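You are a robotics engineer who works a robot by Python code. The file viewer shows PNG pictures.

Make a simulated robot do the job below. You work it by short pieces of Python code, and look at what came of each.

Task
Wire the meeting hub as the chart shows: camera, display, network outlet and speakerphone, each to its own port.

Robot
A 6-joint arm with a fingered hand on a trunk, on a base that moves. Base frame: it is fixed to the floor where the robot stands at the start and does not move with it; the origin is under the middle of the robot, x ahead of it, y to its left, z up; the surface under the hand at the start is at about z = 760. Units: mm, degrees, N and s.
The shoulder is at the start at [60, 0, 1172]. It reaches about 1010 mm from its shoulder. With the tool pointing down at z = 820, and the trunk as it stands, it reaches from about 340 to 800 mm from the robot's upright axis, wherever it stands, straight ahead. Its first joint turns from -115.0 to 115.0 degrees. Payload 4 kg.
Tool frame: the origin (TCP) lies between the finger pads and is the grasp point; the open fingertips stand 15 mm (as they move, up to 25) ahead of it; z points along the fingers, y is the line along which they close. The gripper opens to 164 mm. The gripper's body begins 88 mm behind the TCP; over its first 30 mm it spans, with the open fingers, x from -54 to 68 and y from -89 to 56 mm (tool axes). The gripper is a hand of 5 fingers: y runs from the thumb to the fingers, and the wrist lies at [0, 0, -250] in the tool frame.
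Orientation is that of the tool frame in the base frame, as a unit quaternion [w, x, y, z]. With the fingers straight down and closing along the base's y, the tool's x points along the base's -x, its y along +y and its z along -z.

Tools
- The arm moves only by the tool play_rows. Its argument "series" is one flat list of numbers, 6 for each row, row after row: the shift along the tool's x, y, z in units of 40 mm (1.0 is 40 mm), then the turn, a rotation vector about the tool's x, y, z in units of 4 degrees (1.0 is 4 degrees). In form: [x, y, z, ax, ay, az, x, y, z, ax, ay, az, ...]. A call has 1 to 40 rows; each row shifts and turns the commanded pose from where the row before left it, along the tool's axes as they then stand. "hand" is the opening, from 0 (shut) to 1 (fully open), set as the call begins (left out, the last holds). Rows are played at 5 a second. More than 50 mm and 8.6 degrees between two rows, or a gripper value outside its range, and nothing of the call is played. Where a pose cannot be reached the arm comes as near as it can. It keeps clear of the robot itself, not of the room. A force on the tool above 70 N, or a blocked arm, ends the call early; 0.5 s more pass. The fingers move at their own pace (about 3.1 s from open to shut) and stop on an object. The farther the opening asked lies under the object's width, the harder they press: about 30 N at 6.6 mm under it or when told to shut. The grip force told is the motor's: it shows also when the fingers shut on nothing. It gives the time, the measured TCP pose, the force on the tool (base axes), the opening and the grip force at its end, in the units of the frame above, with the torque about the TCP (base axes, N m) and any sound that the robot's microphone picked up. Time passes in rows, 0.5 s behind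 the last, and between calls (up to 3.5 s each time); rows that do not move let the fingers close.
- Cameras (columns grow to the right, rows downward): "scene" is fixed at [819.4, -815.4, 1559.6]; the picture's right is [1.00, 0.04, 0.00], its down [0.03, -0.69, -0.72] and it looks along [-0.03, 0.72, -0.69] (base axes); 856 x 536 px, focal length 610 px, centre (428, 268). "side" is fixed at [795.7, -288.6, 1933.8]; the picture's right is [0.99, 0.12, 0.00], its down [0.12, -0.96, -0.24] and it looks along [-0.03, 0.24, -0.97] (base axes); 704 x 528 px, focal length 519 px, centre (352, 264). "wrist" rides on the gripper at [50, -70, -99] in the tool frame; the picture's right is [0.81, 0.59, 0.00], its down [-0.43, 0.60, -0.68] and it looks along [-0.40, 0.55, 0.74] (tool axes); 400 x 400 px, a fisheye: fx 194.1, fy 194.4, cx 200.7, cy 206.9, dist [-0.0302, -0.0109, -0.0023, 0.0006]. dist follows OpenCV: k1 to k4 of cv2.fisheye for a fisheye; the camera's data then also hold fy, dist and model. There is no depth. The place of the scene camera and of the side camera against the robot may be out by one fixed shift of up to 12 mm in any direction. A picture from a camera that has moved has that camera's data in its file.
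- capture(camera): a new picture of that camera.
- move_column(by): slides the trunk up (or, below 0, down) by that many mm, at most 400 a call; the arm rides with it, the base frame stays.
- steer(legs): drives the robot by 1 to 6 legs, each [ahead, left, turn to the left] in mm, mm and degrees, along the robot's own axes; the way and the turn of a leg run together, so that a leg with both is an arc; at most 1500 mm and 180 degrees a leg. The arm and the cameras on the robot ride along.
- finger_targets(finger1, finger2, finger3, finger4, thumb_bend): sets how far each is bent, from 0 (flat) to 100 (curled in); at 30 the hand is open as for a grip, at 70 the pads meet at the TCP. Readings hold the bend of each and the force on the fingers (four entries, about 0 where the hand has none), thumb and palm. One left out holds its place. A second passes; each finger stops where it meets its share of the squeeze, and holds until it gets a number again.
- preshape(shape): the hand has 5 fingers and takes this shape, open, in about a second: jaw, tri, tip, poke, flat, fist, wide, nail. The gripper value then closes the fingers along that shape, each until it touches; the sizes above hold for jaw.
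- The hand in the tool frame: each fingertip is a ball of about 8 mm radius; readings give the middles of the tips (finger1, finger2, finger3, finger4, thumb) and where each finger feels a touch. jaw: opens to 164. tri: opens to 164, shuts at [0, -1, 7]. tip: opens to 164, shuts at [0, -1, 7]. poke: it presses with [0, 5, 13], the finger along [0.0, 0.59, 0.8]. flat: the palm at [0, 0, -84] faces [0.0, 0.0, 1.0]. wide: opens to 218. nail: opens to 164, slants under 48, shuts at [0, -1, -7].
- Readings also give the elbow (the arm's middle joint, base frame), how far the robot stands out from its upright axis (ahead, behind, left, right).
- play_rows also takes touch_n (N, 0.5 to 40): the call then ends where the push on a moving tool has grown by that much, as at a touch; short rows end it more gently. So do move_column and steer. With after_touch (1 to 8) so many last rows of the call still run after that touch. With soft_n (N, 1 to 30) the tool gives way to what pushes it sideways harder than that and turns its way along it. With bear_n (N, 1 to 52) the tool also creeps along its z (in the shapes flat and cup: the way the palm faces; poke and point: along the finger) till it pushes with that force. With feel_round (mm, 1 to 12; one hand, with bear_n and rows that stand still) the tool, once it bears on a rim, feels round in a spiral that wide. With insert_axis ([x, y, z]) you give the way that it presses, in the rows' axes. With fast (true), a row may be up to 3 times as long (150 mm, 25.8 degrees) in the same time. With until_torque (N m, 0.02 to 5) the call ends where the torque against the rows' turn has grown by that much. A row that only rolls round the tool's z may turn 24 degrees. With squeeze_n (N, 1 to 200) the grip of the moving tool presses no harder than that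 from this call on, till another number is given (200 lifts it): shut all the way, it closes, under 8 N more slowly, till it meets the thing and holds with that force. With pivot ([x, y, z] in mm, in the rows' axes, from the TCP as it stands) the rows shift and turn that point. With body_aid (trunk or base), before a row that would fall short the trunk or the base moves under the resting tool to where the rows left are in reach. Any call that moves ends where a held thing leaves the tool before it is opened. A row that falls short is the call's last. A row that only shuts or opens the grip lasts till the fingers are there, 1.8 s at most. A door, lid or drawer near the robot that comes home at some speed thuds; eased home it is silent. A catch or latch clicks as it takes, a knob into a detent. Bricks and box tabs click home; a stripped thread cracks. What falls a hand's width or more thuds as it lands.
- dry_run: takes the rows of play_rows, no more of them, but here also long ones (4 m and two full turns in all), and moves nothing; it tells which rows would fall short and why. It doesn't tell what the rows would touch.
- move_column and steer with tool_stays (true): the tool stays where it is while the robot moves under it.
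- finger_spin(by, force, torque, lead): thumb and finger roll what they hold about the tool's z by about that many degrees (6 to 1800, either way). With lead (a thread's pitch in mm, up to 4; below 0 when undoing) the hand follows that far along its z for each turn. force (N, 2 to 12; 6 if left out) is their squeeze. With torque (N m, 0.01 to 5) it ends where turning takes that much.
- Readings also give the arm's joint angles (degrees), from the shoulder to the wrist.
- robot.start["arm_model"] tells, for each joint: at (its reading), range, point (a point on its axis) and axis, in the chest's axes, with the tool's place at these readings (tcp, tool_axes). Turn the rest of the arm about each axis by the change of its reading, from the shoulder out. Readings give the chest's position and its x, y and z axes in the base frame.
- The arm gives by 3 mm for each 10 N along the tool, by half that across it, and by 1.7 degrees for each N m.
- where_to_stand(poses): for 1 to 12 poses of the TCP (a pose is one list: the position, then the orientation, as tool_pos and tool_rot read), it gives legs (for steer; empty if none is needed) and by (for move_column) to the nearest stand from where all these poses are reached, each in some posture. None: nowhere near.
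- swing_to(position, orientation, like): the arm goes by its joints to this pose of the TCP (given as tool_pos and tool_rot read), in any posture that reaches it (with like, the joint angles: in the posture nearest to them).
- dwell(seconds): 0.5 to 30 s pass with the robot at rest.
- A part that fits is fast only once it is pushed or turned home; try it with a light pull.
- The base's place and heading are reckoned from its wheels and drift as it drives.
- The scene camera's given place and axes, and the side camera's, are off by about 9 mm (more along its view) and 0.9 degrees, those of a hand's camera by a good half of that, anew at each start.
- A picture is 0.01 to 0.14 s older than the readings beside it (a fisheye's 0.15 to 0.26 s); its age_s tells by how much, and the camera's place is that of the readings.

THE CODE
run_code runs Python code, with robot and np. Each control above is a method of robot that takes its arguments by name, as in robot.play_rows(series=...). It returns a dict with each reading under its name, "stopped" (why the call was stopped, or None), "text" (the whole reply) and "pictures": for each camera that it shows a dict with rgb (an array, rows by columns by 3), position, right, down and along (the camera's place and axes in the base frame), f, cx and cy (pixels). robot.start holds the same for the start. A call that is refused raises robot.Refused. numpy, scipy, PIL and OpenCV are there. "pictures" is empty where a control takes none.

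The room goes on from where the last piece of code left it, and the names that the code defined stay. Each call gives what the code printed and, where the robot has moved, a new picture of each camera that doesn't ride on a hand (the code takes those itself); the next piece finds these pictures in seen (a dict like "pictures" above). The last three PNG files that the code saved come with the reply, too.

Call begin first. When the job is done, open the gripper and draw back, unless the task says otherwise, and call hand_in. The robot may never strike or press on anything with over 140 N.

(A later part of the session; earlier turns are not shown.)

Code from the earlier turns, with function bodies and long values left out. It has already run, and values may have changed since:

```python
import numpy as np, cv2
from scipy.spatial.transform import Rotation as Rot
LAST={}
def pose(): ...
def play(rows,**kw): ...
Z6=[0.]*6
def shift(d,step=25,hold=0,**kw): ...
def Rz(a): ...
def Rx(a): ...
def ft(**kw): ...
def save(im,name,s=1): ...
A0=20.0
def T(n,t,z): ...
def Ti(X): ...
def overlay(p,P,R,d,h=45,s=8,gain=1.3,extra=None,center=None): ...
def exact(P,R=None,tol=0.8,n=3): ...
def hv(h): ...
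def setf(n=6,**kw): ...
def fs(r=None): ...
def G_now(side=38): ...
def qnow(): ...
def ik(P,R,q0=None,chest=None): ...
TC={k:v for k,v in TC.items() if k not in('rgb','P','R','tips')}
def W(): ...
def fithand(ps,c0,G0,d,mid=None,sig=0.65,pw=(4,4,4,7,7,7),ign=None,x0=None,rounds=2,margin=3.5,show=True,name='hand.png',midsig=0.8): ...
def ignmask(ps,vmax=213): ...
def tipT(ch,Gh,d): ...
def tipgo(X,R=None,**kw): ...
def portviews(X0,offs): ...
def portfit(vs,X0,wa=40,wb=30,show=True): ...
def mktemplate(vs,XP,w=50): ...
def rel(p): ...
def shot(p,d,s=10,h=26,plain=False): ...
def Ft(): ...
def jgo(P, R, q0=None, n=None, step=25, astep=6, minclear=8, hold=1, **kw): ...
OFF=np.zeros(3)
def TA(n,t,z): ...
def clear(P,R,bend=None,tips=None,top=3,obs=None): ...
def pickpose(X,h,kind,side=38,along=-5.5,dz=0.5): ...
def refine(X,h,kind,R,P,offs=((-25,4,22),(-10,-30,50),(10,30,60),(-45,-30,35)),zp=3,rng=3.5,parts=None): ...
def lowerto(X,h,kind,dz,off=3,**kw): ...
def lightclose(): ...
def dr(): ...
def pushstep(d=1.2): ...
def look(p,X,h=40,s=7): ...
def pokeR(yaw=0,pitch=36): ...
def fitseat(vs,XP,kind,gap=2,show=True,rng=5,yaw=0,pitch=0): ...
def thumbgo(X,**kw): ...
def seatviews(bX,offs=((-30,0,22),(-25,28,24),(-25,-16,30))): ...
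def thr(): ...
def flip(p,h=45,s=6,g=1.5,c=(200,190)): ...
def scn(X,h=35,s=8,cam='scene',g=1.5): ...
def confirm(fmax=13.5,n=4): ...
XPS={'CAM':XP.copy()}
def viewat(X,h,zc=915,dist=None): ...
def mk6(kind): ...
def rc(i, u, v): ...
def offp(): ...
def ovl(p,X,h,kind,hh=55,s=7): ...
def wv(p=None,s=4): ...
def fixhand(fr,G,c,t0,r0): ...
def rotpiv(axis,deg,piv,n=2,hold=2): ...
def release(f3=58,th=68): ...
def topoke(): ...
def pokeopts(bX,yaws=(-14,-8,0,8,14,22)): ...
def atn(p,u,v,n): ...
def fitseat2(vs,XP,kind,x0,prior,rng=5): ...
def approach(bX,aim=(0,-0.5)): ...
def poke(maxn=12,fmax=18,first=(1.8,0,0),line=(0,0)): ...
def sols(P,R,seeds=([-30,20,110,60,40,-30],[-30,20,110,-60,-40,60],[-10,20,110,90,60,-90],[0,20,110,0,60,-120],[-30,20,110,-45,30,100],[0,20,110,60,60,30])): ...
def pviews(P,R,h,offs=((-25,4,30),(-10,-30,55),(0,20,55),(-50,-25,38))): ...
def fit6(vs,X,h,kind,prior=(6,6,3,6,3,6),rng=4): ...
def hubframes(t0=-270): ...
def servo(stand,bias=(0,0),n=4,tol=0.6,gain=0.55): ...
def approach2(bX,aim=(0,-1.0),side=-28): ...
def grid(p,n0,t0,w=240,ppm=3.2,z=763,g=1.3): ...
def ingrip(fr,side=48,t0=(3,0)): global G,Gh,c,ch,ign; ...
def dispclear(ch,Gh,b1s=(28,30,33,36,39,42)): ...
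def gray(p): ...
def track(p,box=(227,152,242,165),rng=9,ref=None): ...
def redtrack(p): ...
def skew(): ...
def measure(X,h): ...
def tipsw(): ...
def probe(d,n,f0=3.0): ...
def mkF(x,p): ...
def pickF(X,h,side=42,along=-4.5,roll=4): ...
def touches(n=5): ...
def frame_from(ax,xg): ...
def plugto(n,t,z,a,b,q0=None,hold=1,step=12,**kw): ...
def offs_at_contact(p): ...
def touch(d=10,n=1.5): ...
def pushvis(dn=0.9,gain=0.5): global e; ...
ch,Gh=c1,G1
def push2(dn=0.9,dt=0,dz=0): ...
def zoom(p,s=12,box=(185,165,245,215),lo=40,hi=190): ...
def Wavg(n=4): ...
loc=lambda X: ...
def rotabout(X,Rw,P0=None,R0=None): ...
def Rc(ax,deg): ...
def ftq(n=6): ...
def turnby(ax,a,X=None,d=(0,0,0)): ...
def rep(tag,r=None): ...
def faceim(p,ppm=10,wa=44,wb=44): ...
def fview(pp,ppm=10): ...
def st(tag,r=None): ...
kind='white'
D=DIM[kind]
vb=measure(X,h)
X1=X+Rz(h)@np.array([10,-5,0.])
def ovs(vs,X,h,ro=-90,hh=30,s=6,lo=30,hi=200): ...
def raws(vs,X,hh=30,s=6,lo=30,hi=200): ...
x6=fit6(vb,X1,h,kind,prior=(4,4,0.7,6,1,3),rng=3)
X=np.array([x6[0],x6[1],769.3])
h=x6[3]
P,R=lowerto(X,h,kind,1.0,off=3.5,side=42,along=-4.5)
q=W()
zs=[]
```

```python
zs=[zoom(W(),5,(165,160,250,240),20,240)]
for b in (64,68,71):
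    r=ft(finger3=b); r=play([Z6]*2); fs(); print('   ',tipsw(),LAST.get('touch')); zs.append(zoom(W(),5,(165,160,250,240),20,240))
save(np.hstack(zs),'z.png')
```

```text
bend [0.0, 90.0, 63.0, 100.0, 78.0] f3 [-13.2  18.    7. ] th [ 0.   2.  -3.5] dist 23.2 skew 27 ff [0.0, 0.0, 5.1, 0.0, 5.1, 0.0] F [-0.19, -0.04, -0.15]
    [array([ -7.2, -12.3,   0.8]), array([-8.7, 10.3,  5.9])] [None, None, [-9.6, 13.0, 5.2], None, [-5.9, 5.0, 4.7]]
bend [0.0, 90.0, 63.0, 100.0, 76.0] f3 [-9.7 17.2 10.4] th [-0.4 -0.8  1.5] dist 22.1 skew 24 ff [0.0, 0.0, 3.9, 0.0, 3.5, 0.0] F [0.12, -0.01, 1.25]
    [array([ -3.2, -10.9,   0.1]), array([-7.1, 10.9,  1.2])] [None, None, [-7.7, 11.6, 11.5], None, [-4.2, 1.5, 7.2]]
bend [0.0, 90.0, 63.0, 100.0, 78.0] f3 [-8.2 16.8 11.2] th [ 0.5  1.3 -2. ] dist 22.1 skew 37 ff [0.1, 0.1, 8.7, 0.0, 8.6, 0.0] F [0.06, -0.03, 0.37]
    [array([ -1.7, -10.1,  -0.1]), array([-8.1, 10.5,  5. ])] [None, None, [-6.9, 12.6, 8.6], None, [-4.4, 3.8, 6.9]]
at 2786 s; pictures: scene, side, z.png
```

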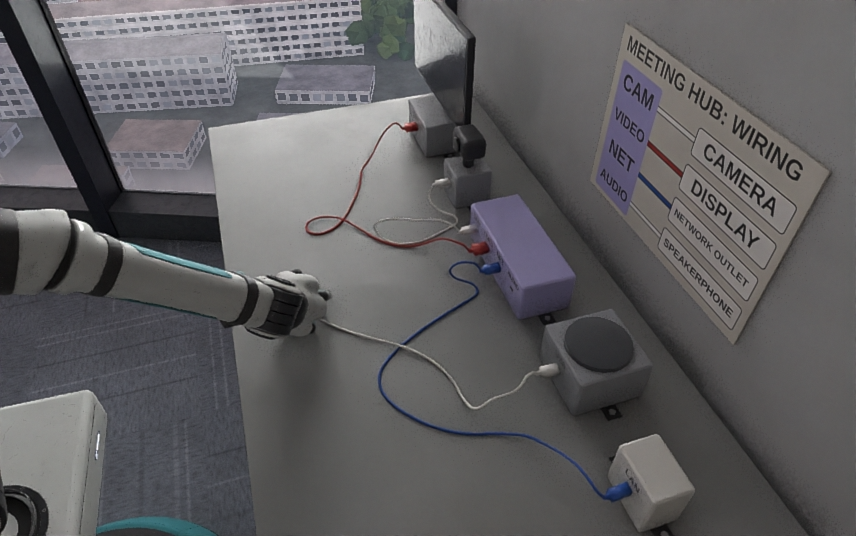

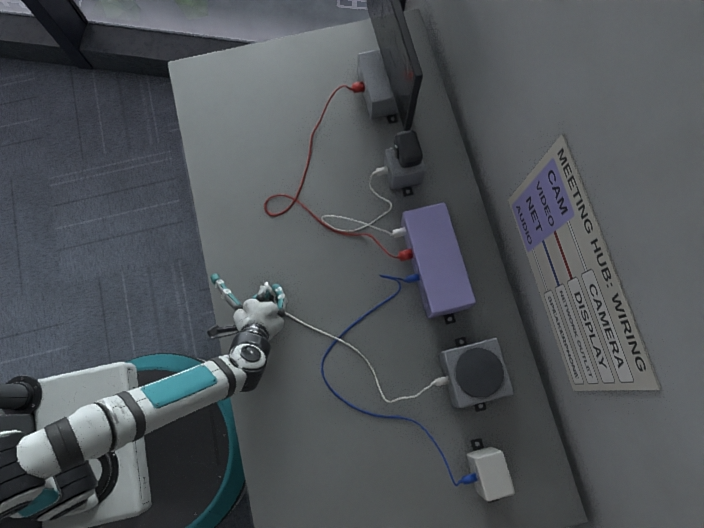

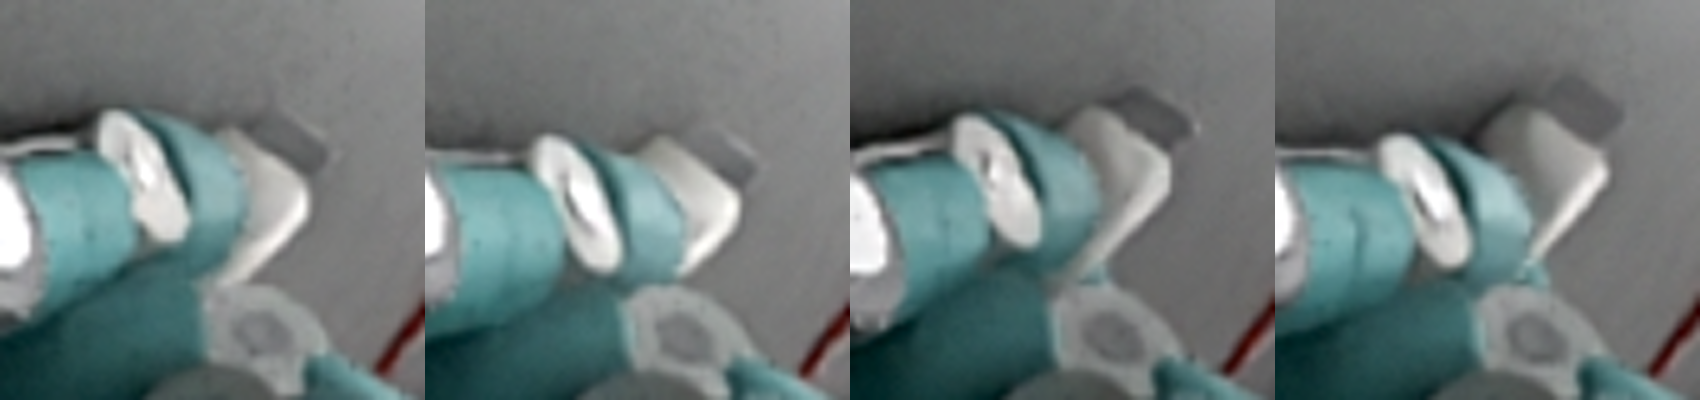

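```python
zs=[]
for i in range(2):
    play([Z6]*6); fs(); zs.append(zoom(W(),5,(165,160,250,240),20,240))
r=shift([0,0,6],step=2,hold=3); fs(); zs.append(zoom(W(),5,(165,160,250,240),20,240))
play([Z6]*6); fs(); fr=[W(),W(),W()]; zs.append(zoom(fr[0],5,(165,160,250,240),20,240))
save(np.hstack(zs),'z.png'); print(touches())
ingrip(fr,side=42,t0=(6,0))
P,R=pose(); print(np.round(Rz(-h)@R@Gh,2), Rz(-h)@(P+R@ch-X))
```

```text
bend [0.0, 90.0, 63.0, 100.0, 78.0] f3 [-8.2 16.8 11.2] th [ 0.5  1.3 -2. ] dist 22.1 skew 37 ff [0.0, 0.1, 8.7, 0.1, 8.5, 0.0] F [0.03, 0.04, 0.02]
bend [0.0, 90.0, 63.0, 100.0, 78.0] f3 [-8.2 16.8 11.2] th [ 0.5  1.3 -2. ] dist 22.1 skew 37 ff [0.0, 0.0, 8.6, 0.0, 8.6, 0.0] F [0.07, -0.23, 0.1]
bend [0.0, 90.0, 63.0, 100.0, 78.0] f3 [-8.2 16.8 11.2] th [ 0.5  1.3 -2. ] dist 22.1 skew 37 ff [0.1, 0.0, 8.6, 0.0, 8.6, 0.1] F [0.32, -0.2, -0.2]
bend [0.0, 90.0, 63.0, 100.0, 78.0] f3 [-8.2 16.8 11.2] th [ 0.5  1.3 -2. ] dist 22.1 skew 37 ff [0.1, 0.0, 8.6, 0.0, 8.6, 0.0] F [-0.1, -0.07, -0.5]
[[-6.94 12.9   8.74]
 [-3.92  4.28  6.74]]
x [  1.18   3.26  -2.25 -20.92  -0.29   1.68] sd [0.17 0.1  0.71 0.6  0.7  0.28] cost 847.7 939
[ 7.18  3.26 -2.25] [-20.92  -0.29   1.68]
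f3 [-7.27  0.31 -9.33] th [-7.28 -7.6  11.35]
[[ 0.95  0.02 -0.3 ]
 [ 0.3  -0.13  0.94]
 [-0.02 -0.99 -0.13]] [ 3.95 -0.93  4.93]
at 2793 s; pictures: scene, side, z.png, hand.png
```

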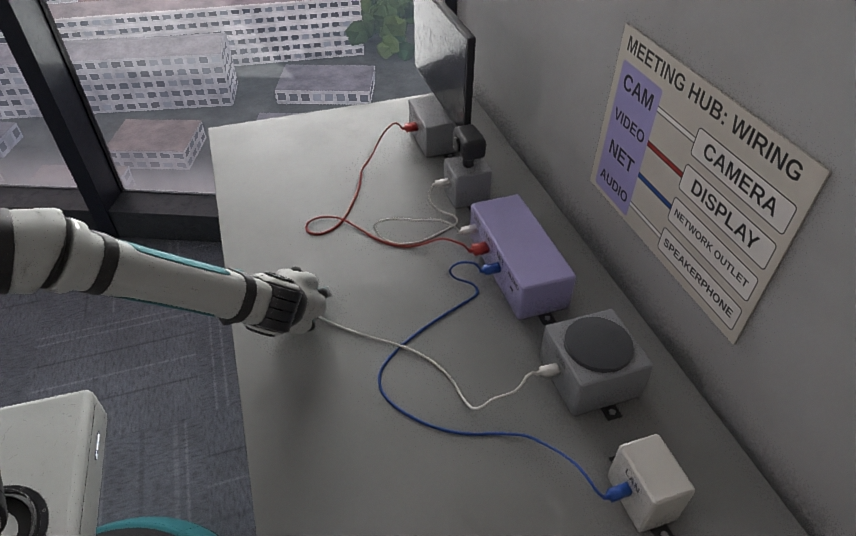

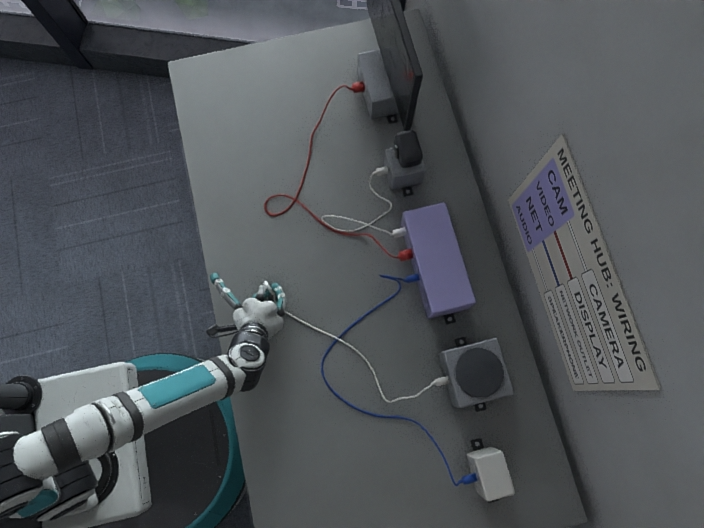

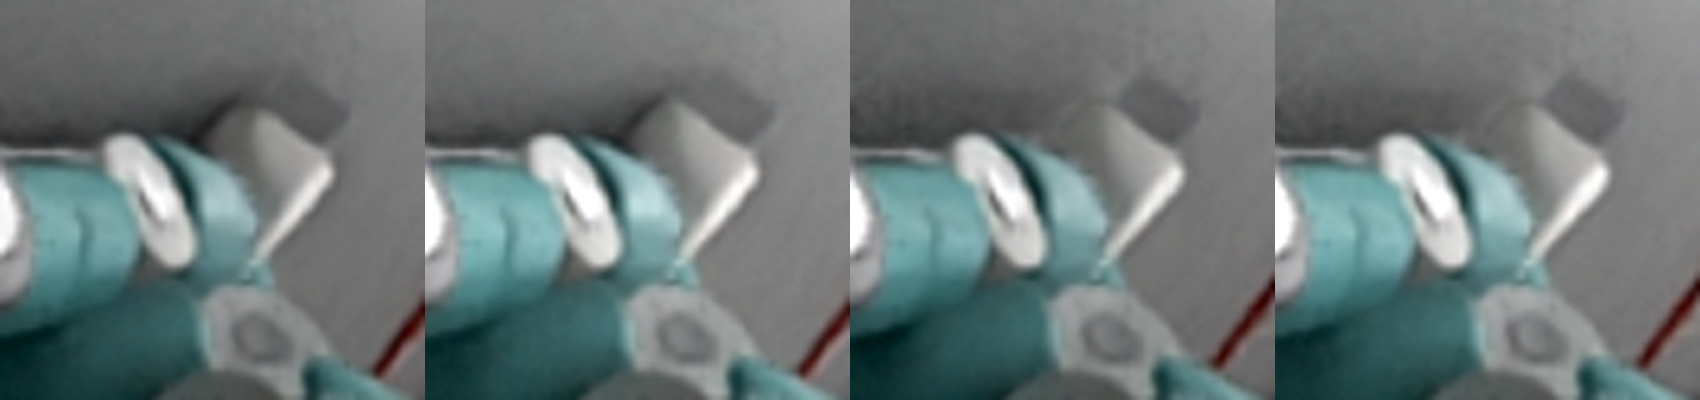

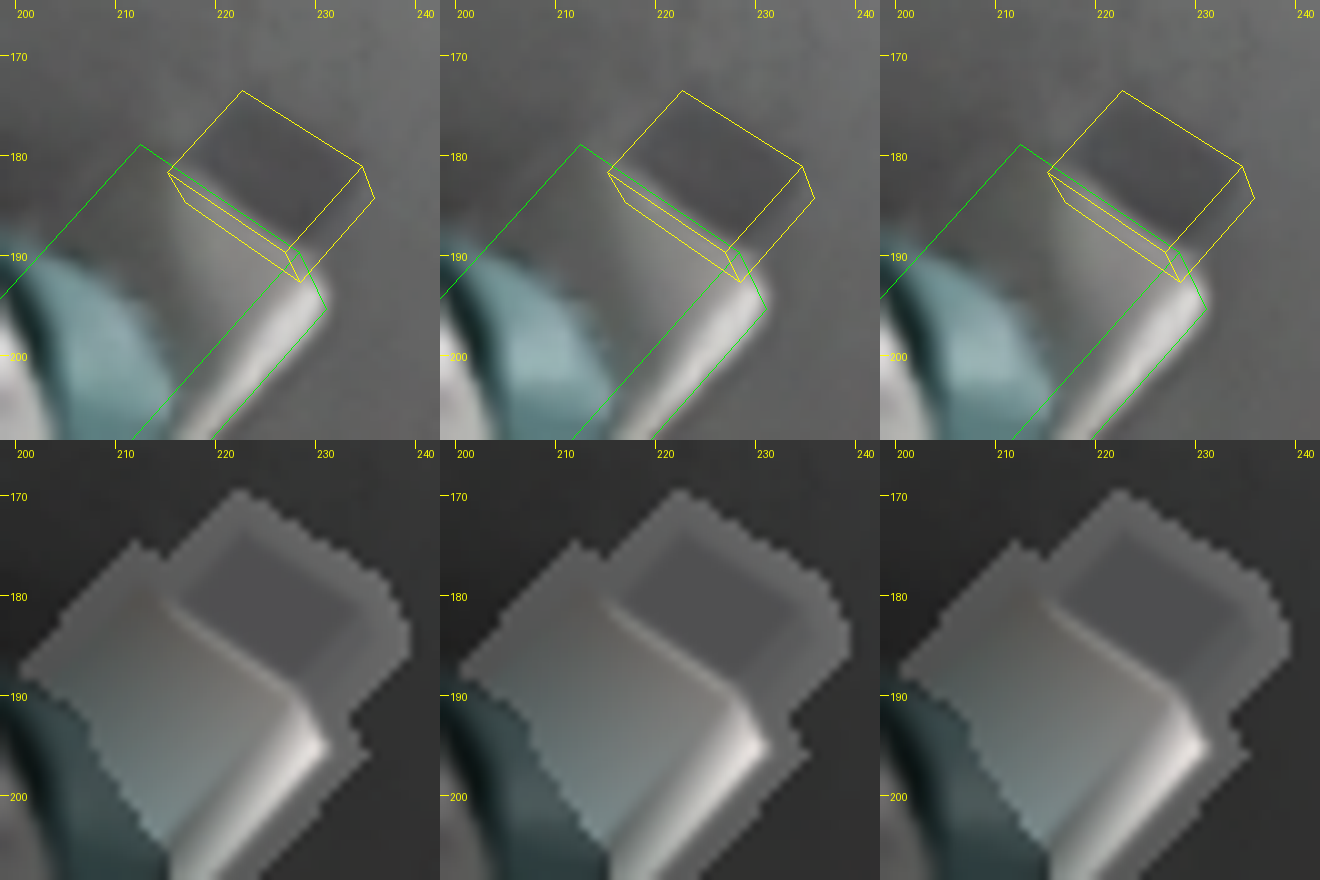

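```python
tc=touches(); print('touch in plug',[(Gh.T@(c_-ch)).round(1) for c_ in tc])
tp=tipT(ch,Gh,D); Ri=Rz(A0)@Gh.T; XP=XPS['AUDIO'].copy(); print(Ti(XP)-OFF)
print(np.round(Rz(-A0)@Ri,2))
way=[(525,-280,800,130,-92),(560,-310,825,105,-80),(610,-345,840,75,-65),(660,-370,850,45,-45),(710,-380,850,28,-22),(750,-385,850,A0,0),(800,-387,815,A0,0),(839,-387,804.5,A0,0)]
q=qnow()
for n_,t_,z_,a_,b_ in way:
    Rr=Rz(a_)@Rx(b_)@Gh.T; Pp=TA(n_,t_,z_)-Rr@ch; q,e=ik(Pp,Rr,q); print((n_,t_,z_,a_,b_),q.round(),round(e,2),clear(Pp,Rr,top=3))
```

```text
touch in plug [array([-7.3, -0.2, -4.6]), array([-6.3,  0.5,  4.9])]
[ 853.   -387.    804.54]
[[ 0.83 -0.    0.55]
 [-0.51 -0.42  0.76]
 [ 0.23 -0.91 -0.35]]
(525, -280, 800, 130, -92) [-17.   9. 120.  58.  43. -54.] 0.0 [('table', 'f3tip', 31.0), ('table', 'f5tip', 38.2), ('table', 'f5mid', 39.8)]
(560, -310, 825, 105, -80) [-17.   7. 116.  44.  40. -13.] 0.0 [('table', 'f3tip', 54.1), ('table', 'f5tip', 65.5), ('table', 'f3mid', 71.3)]
(610, -345, 840, 75, -65) [-15.  10. 108.  34.  41.  27.] 0.0 [('table', 'f3tip', 66.8), ('table', 'f3mid', 80.5), ('table', 'f5tip', 82.7)]
(660, -370, 850, 45, -45) [-10.  14. 103.  41.  40.  54.] 0.0 [('table', 'f3tip', 74.2), ('table', 'f3mid', 81.8), ('table', 'f3prox', 91.4)]
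(710, -380, 850, 28, -22) [ -4.  21. 101.  67.  42.  53.] 0.0 [('table', 'f3mid', 71.5), ('table', 'f3tip', 71.5), ('table', 'f3prox', 73.0)]
(750, -385, 850, 20.754976766599054, 0) [-0. 29. 99. 94. 50. 43.] 0.0 [('table', 'f3prox', 56.2), ('table', 'f3mid', 56.2), ('table', 'f3tip', 62.8)]
(800, -387, 815, 20.754976766599054, 0) [-0. 39. 88. 93. 50. 44.] 0.0 [('table', 'f3prox', 21.2), ('table', 'f3mid', 21.2), ('table', 'f3tip', 27.8)]
(839, -387, 804.5, 20.754976766599054, 0) [-0. 45. 78. 90. 50. 49.] 0.0 [('table', 'f3prox', 10.7), ('table', 'f3mid', 10.7), ('hub', 'f3tip', 13.3)]
at 2795 s; pictures: scene, side
```

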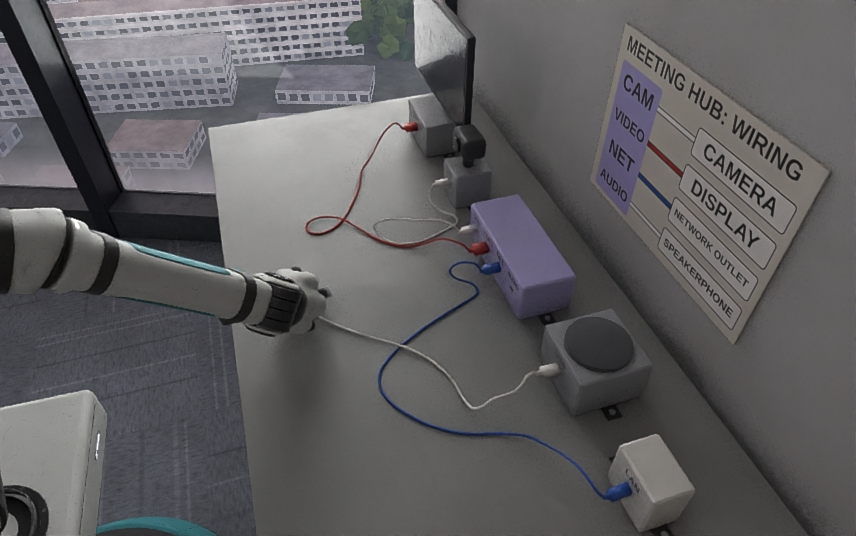

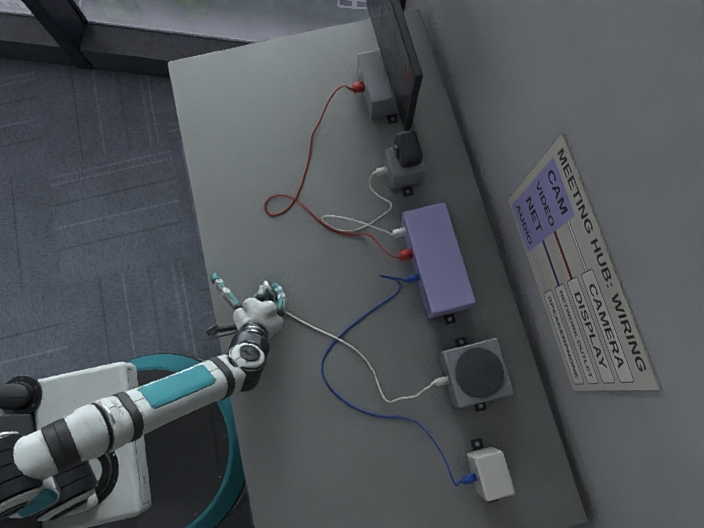

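```python
Pp=XP+T(8.5,0,0)-Ri@tp; print(clear(Pp,Ri,top=9))
zs=[]
for w in way[:4]:
    plugto(*w); zs.append(zoom(W(),5,(165,160,250,240),20,240)); fs()
save(np.hstack(zs),'z.png')
```

```text
[('table', 'f3prox', 10.8), ('table', 'f3mid', 10.8), ('hub', 'f3tip', 13.3), ('hub', 'f5tip', 13.3), ('table', 'f3tip', 17.3), ('hub', 'f5mid', 21.5), ('hub', 'f2mid', 21.7), ('hub', 'f2tip', 23.3), ('hub', 'f2prox', 26.5)]
(525, -280, 800) [-16.   8. 121.  58.  43. -54.] [ 0.2 -0.1  0.7] [0.0, 0.0, 8.6, 0.1, 8.6, 0.0] skew 37
bend [0.0, 90.0, 63.0, 100.0, 78.0] f3 [-8.2 16.8 11.2] th [ 0.5  1.3 -2. ] dist 22.1 skew 37 ff [0.0, 0.0, 8.6, 0.1, 8.6, 0.0] F [0.2, 0.0, 0.7]
(560, -310, 825) [-17.   6. 116.  44.  40. -13.] [-0.1 -0.8 -0.8] [0.1, 0.0, 8.6, 0.0, 8.6, 0.1] skew 37
bend [0.0, 90.0, 63.0, 100.0, 78.0] f3 [-8.2 16.8 11.2] th [ 0.5  1.3 -2. ] dist 22.1 skew 37 ff [0.1, 0.0, 8.6, 0.0, 8.6, 0.1] F [0.2, -0.8, -0.8]
(610, -345, 840) [-14.  10. 109.  35.  41.  26.] [ 0.7 -0.4  0.3] [0.0, 0.1, 8.6, 0.0, 8.7, 0.0] skew 37
bend [0.0, 90.0, 63.0, 100.0, 78.0] f3 [-8.2 16.8 11.2] th [ 0.5  1.3 -2. ] dist 22.1 skew 37 ff [0.0, 0.1, 8.6, 0.0, 8.7, 0.0] F [0.8, -0.1, 0.3]
(660, -370, 850) [-10.  14. 103.  41.  40.  54.] [-0.3  0.1  0.2] [0.0, 0.0, 8.8, 0.1, 8.6, 0.0] skew 37
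bend [0.0, 90.0, 63.0, 100.0, 78.0] f3 [-8.2 16.8 11.2] th [ 0.5  1.3 -2. ] dist 22.1 skew 37 ff [0.0, 0.0, 8.8, 0.1, 8.6, 0.0] F [-0.3, 0.0, 0.2]
at 2806 s; pictures: scene, side, z.png
```

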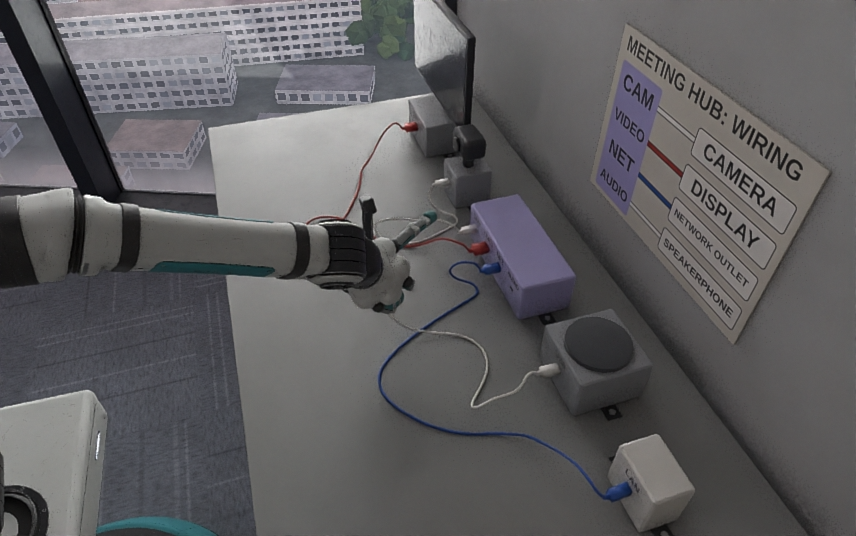

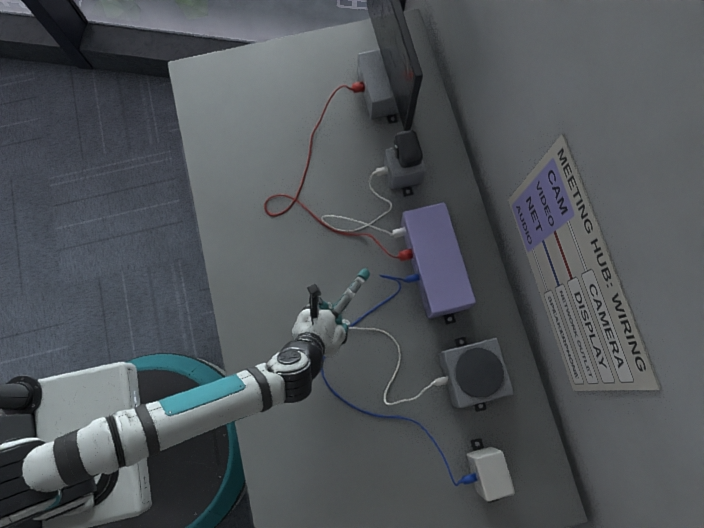

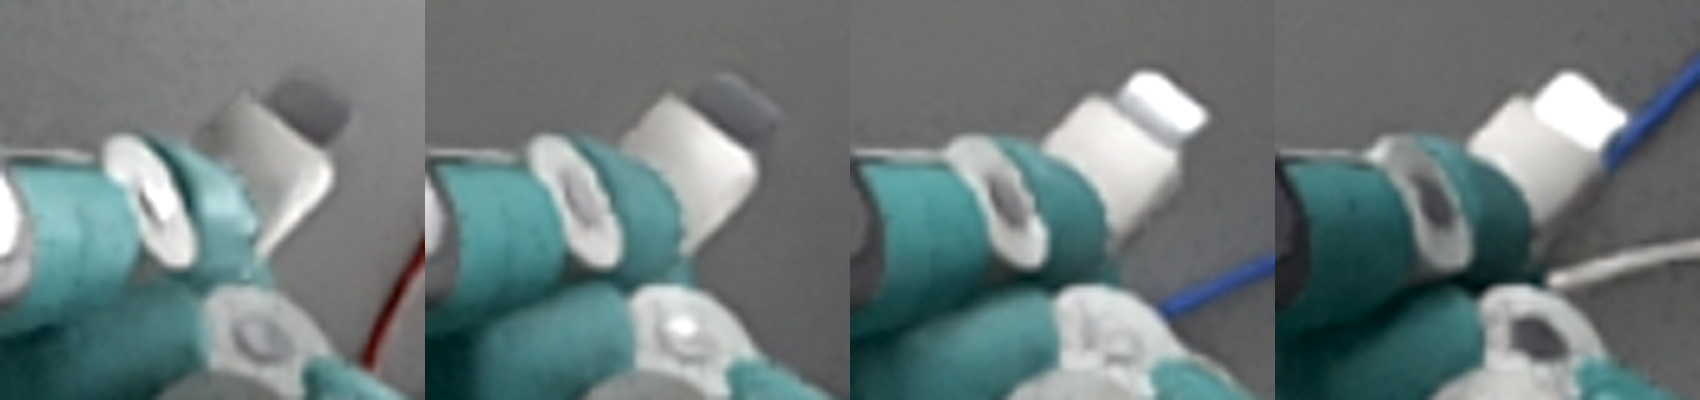

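```python
for w in way[4:6]:
    plugto(*w); fs()
plugto(790,-360,895,A0,0)
g3=hubframes(-350)
c,G=G_now(side=42); ign=ignmask(g3+fr)
ch0,Gh0=ch.copy(),Gh.copy()
ch,Gh,xh=fithand(g3,ch0,Gh0,D,mid=c,ign=ign)
print(Gh0.T@(ch-ch0),np.degrees(Rot.from_matrix(Gh0.T@Gh).as_rotvec()))
tc=touches(8); print('touch in plug',[(Gh.T@(c_-ch)).round(1) for c_ in tc]); t=np.array(LAST['fingertips']); print('f3',Gh.T@(t[2]-ch),'th',Gh.T@(t[4]-ch))
```

```text
(710, -380, 850) [ -4.  20. 101.  67.  42.  53.] [-0.4 -0.3 -0.4] [0.1, 0.0, 8.7, 0.1, 8.7, 0.0] skew 38
bend [0.0, 90.0, 63.0, 100.0, 78.0] f3 [-8.2 16.8 11.2] th [ 0.   2.3 -2. ] dist 21.3 skew 38 ff [0.1, 0.0, 8.7, 0.1, 8.7, 0.0] F [-0.3, -0.4, -0.4]
(750, -385, 850) [  0.  28. 100.  94.  50.  43.] [-0.2 -0.7  0. ] [0.0, 0.1, 8.7, 0.1, 8.6, 0.1] skew 38
bend [0.0, 90.0, 63.0, 100.0, 78.0] f3 [-8.2 16.8 11.2] th [ 0.   2.3 -2. ] dist 21.3 skew 38 ff [0.0, 0.1, 8.7, 0.1, 8.6, 0.1] F [0.1, -0.7, 0.0]
(790, -360, 895) [-2. 31. 88. 87. 48. 56.] [ 0.7 -0.1 -0.7] [0.0, 0.0, 8.6, 0.0, 8.6, 0.0] skew 38
bend [0.0, 90.0, 63.0, 100.0, 78.0] f3 [-7.7 17.7 11.4] th [ 0.   2.3 -2. ] dist 21.8 skew 38 ff [0.1, 0.0, 8.6, 0.0, 8.6, 0.0] F [0.11, -0.28, -0.17]
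x [  0.13   0.43  -0.31 -10.68  -5.19  -6.32] sd [0.17 0.33 0.55 0.99 0.93 0.6 ] cost 181.1 886
[ 0.13  0.43 -0.31] [-10.68  -5.19  -6.32]
touch in plug [array([-7.9, -1. , -3.8]), array([-5.7, -2.8,  4.5])]
f3 [-7.73  0.36 -9.15] th [ -5.86 -10.84   9.48]
at 2820 s; pictures: scene, side, hand.png
```

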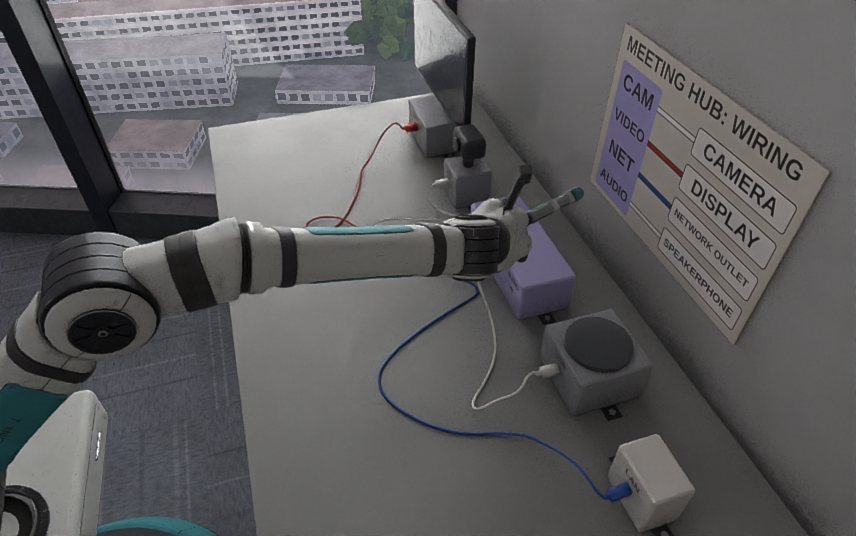

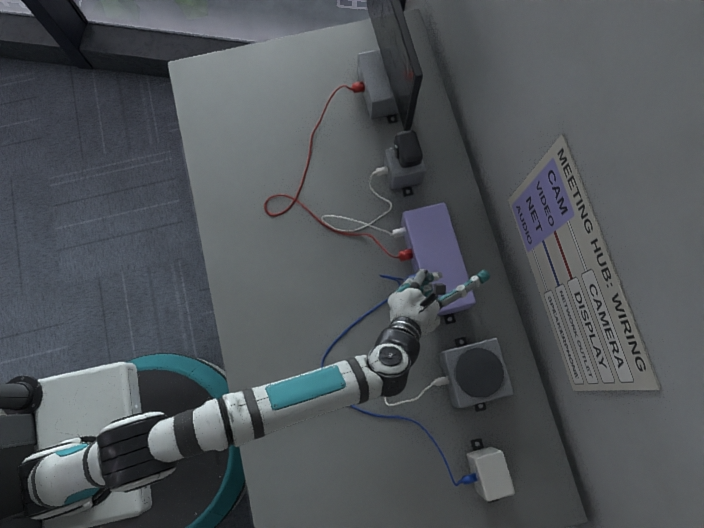

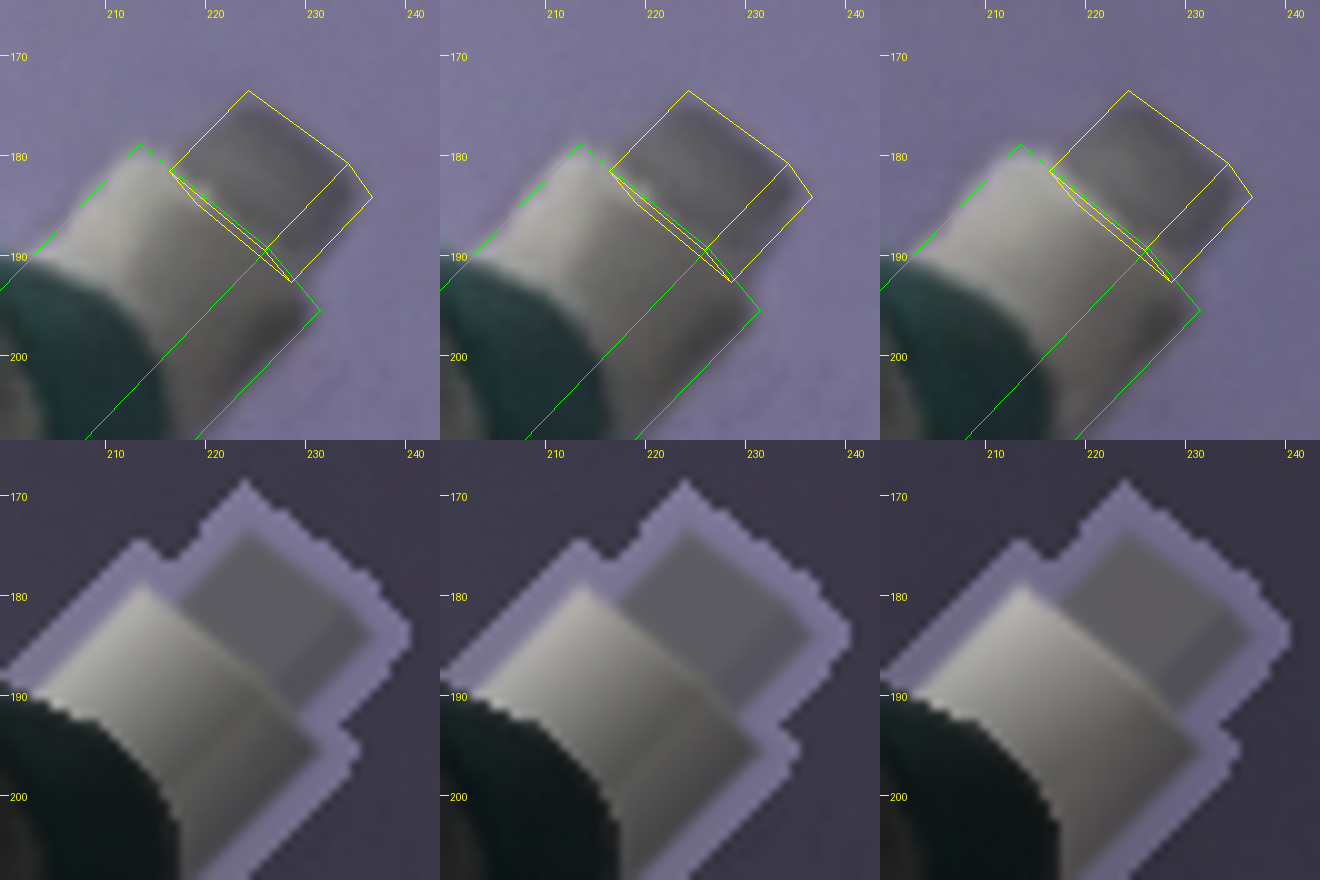

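```python
ch1,Gh1=ch.copy(),Gh.copy()
tc=touches(30)
for nm,(c_,G_) in (('table',(ch0,Gh0)),('hub',(ch1,Gh1))):
    a=[(G_.T@(x-c_)).round(1) for x in tc]; d=a[1]-a[0]; print(nm,a,'tilt along %.1f across %.1f'%(np.degrees(np.arctan2(d[0],d[2])),np.degrees(np.arctan2(d[1],d[2]))),'cam',(G_.T@(TC['position']-c_)).round())
for tag,fs_,st_ in (('hub from hub',g3,(ch1,Gh1)),('table from hub',fr,(ch1,Gh1)),('joint from table',fr[:2]+g3,(ch0,Gh0))):
    cc,GG,xx=fithand(fs_,*st_,D,mid=c,ign=ign,show=False)
    print(tag,(Gh0.T@(cc-ch0)).round(1),np.degrees(Rot.from_matrix(Gh0.T@GG).as_rotvec()).round(1),'tip',(Gh0.T@(tipT(cc,GG,D)-tipT(ch0,Gh0,D))).round(1))
```

```text
table [array([-7.5, -0.3, -4.8]), array([-6.6, -0.8,  4.3])] tilt along 5.6 across -3.1 cam [-18. -72. 119.]
hub [array([-7.9, -0.8, -3.9]), array([-6.1, -2.8,  4.9])] tilt along 11.6 across -12.8 cam [  2. -94. 104.]
x [-0.01 -0.04  0.05 -0.34 -0.32 -0.26] sd [0.08 0.44 0.5  0.98 0.87 0.65] cost 178.9 886
hub from hub [ 0.1  0.4 -0.3] [-11.   -5.5  -6.6] tip [-0.1 -1.9  2.1]
x [ 0.08  0.09 -0.39  9.2   5.24  5.99] sd [0.08 0.47 0.58 0.86 0.65 0.45] cost 526.2 893
table from hub [ 0.3  0.4 -0.7] [-1.5  0.1 -0.4] tip [ 0.3  0.3 -0.7]
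x [ 0.59  0.94 -1.5  -2.36 -0.56 -1.74] sd [0.14 0.26 0.46 1.14 0.86 0.52] cost 264.4 878
joint from table [ 0.6  0.9 -1.5] [-2.4 -0.6 -1.7] tip [ 0.6  0.3 -1.3]
at 2829 s; pictures: scene, side
```

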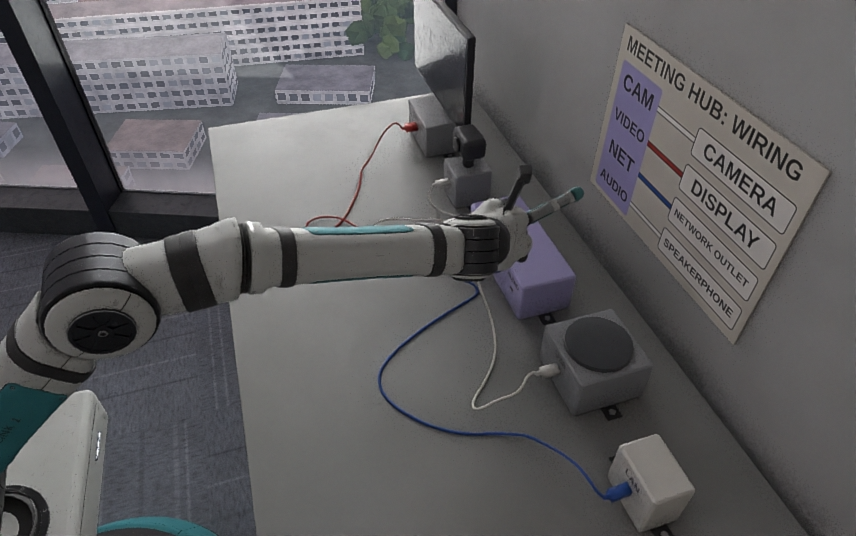

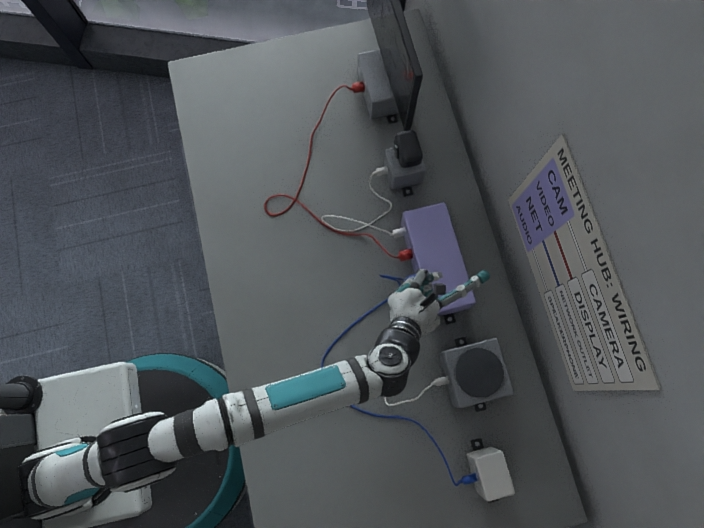

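```python
ch,Gh=cc.copy(),GG.copy(); tp=tipT(ch,Gh,D); Ri=Rz(A0)@Gh.T
print(clear(XP+T(8.5,0,0)-Ri@tp,Ri,top=4))
tipgo(XP+T(-55,10,90),step=12,astep=4); tipgo(XP+T(-55,0,35),step=12)
vs=portviews(XP,[(-50,0,25),(-45,-20,12),(-35,-5,18),(-55,5,8),(-30,-15,6),(-25,0,2),(-18,-8,4)])
XPo=XP.copy(); XP=portfit(vs,XP); print('moved',(Rz(-A0)@(XP-XPo)).round(1)); fs()
save(np.hstack([cv2.resize(vs[-1]['rgb'],(700,700)),zoom(vs[-1],7,(170,130,270,230),20,220)]),'w.png')
```

```text
[('table', 'f3prox', 11.1), ('table', 'f3mid', 11.1), ('hub', 'f3tip', 13.4), ('hub', 'f5tip', 13.9)]
port [ 850.68 -380.99  806.99] 7 [[-0.1, -0.3], [-0.3, 0.5], [0.1, 0.3], [0.2, 0.4], [-0.7, -0.9], [0.4, -0.4], [0.5, 0.4]]
moved [-1.5 -1.7  2.4]
bend [0.0, 90.0, 62.0, 100.0, 78.0] f3 [-7.7 17.7 11.4] th [ 0.   2.3 -2. ] dist 21.8 skew 38 ff [0.0, 0.1, 8.8, 0.0, 8.5, 0.1] F [0.33, 0.17, -0.1]
at 2841 s; pictures: scene, side, w.png
```

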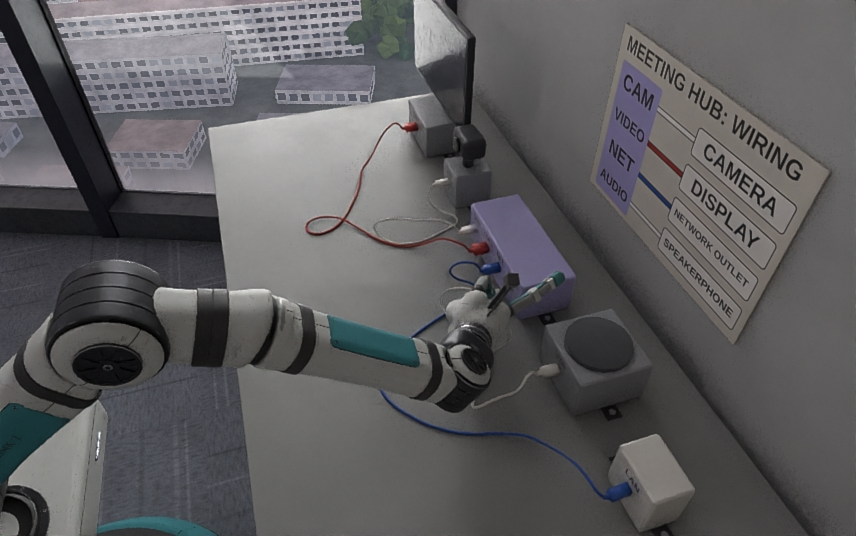

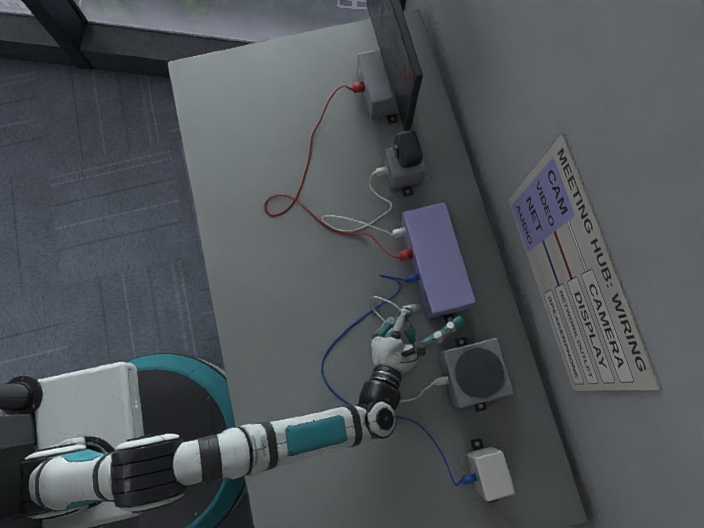

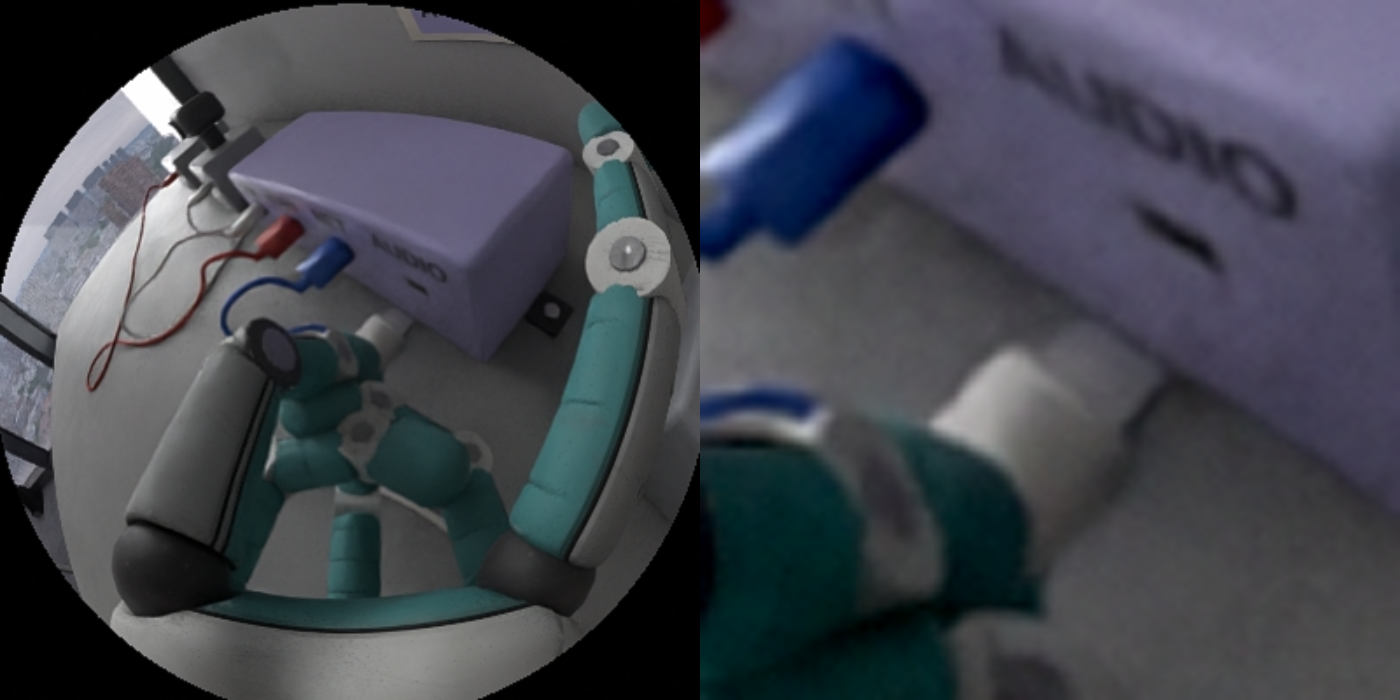

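```python
XP=XP+(XPo-XP)*0.6; print(Ti(XP))
TM=mktemplate(vs,XP)
tipgo(XP+T(-11,0,0.5),step=5,hold=3,check=False); exact(XP+T(-10,0,0.5)-Ri@tp,Ri)
for i in range(2):
    q=Wavg(2); print(dr(),rel(q))
ims=[fview(q)]
ign=ignmask([q]+g3)
cc,GG,xx=fithand([W(),W()],ch,Gh,D,mid=c,ign=ign)
print((Gh.T@(cc-ch)).round(1),np.degrees(Rot.from_matrix(Gh.T@GG).as_rotvec()).round(1),'tip',(Gh.T@(tipT(cc,GG,D)-tp)).round(1))
save(np.hstack([shot(q,D,s=12),shot(q,D,s=12,plain=True)]),'z.png')
```

```text
[ 851.57 -379.94  805.52]
[-10.1   0.6   0.7] (array([-9.1 ,  1.23, -2.11]), np.float32(0.8906925))
[-10.1   0.6   0.7] (array([-9.1 ,  1.23, -2.13]), np.float32(0.88892263))
  face [ 0.  -0.5  3. ] 0.89 [98, 89, 77, 62, 48, 39, 39, 47, 58, 69, 78, 83]
x [  2.92   2.7   -2.25 -14.76  12.09  12.34] sd [0.41 0.77 1.05 1.21 1.42 1.17] cost 214.1 789
[ 2.9  2.7 -2.3] [-14.8  12.1  12.3] tip [ 1.9  6.8 -7.5]
at 2843 s; pictures: scene, side, hand.png, z.png
```

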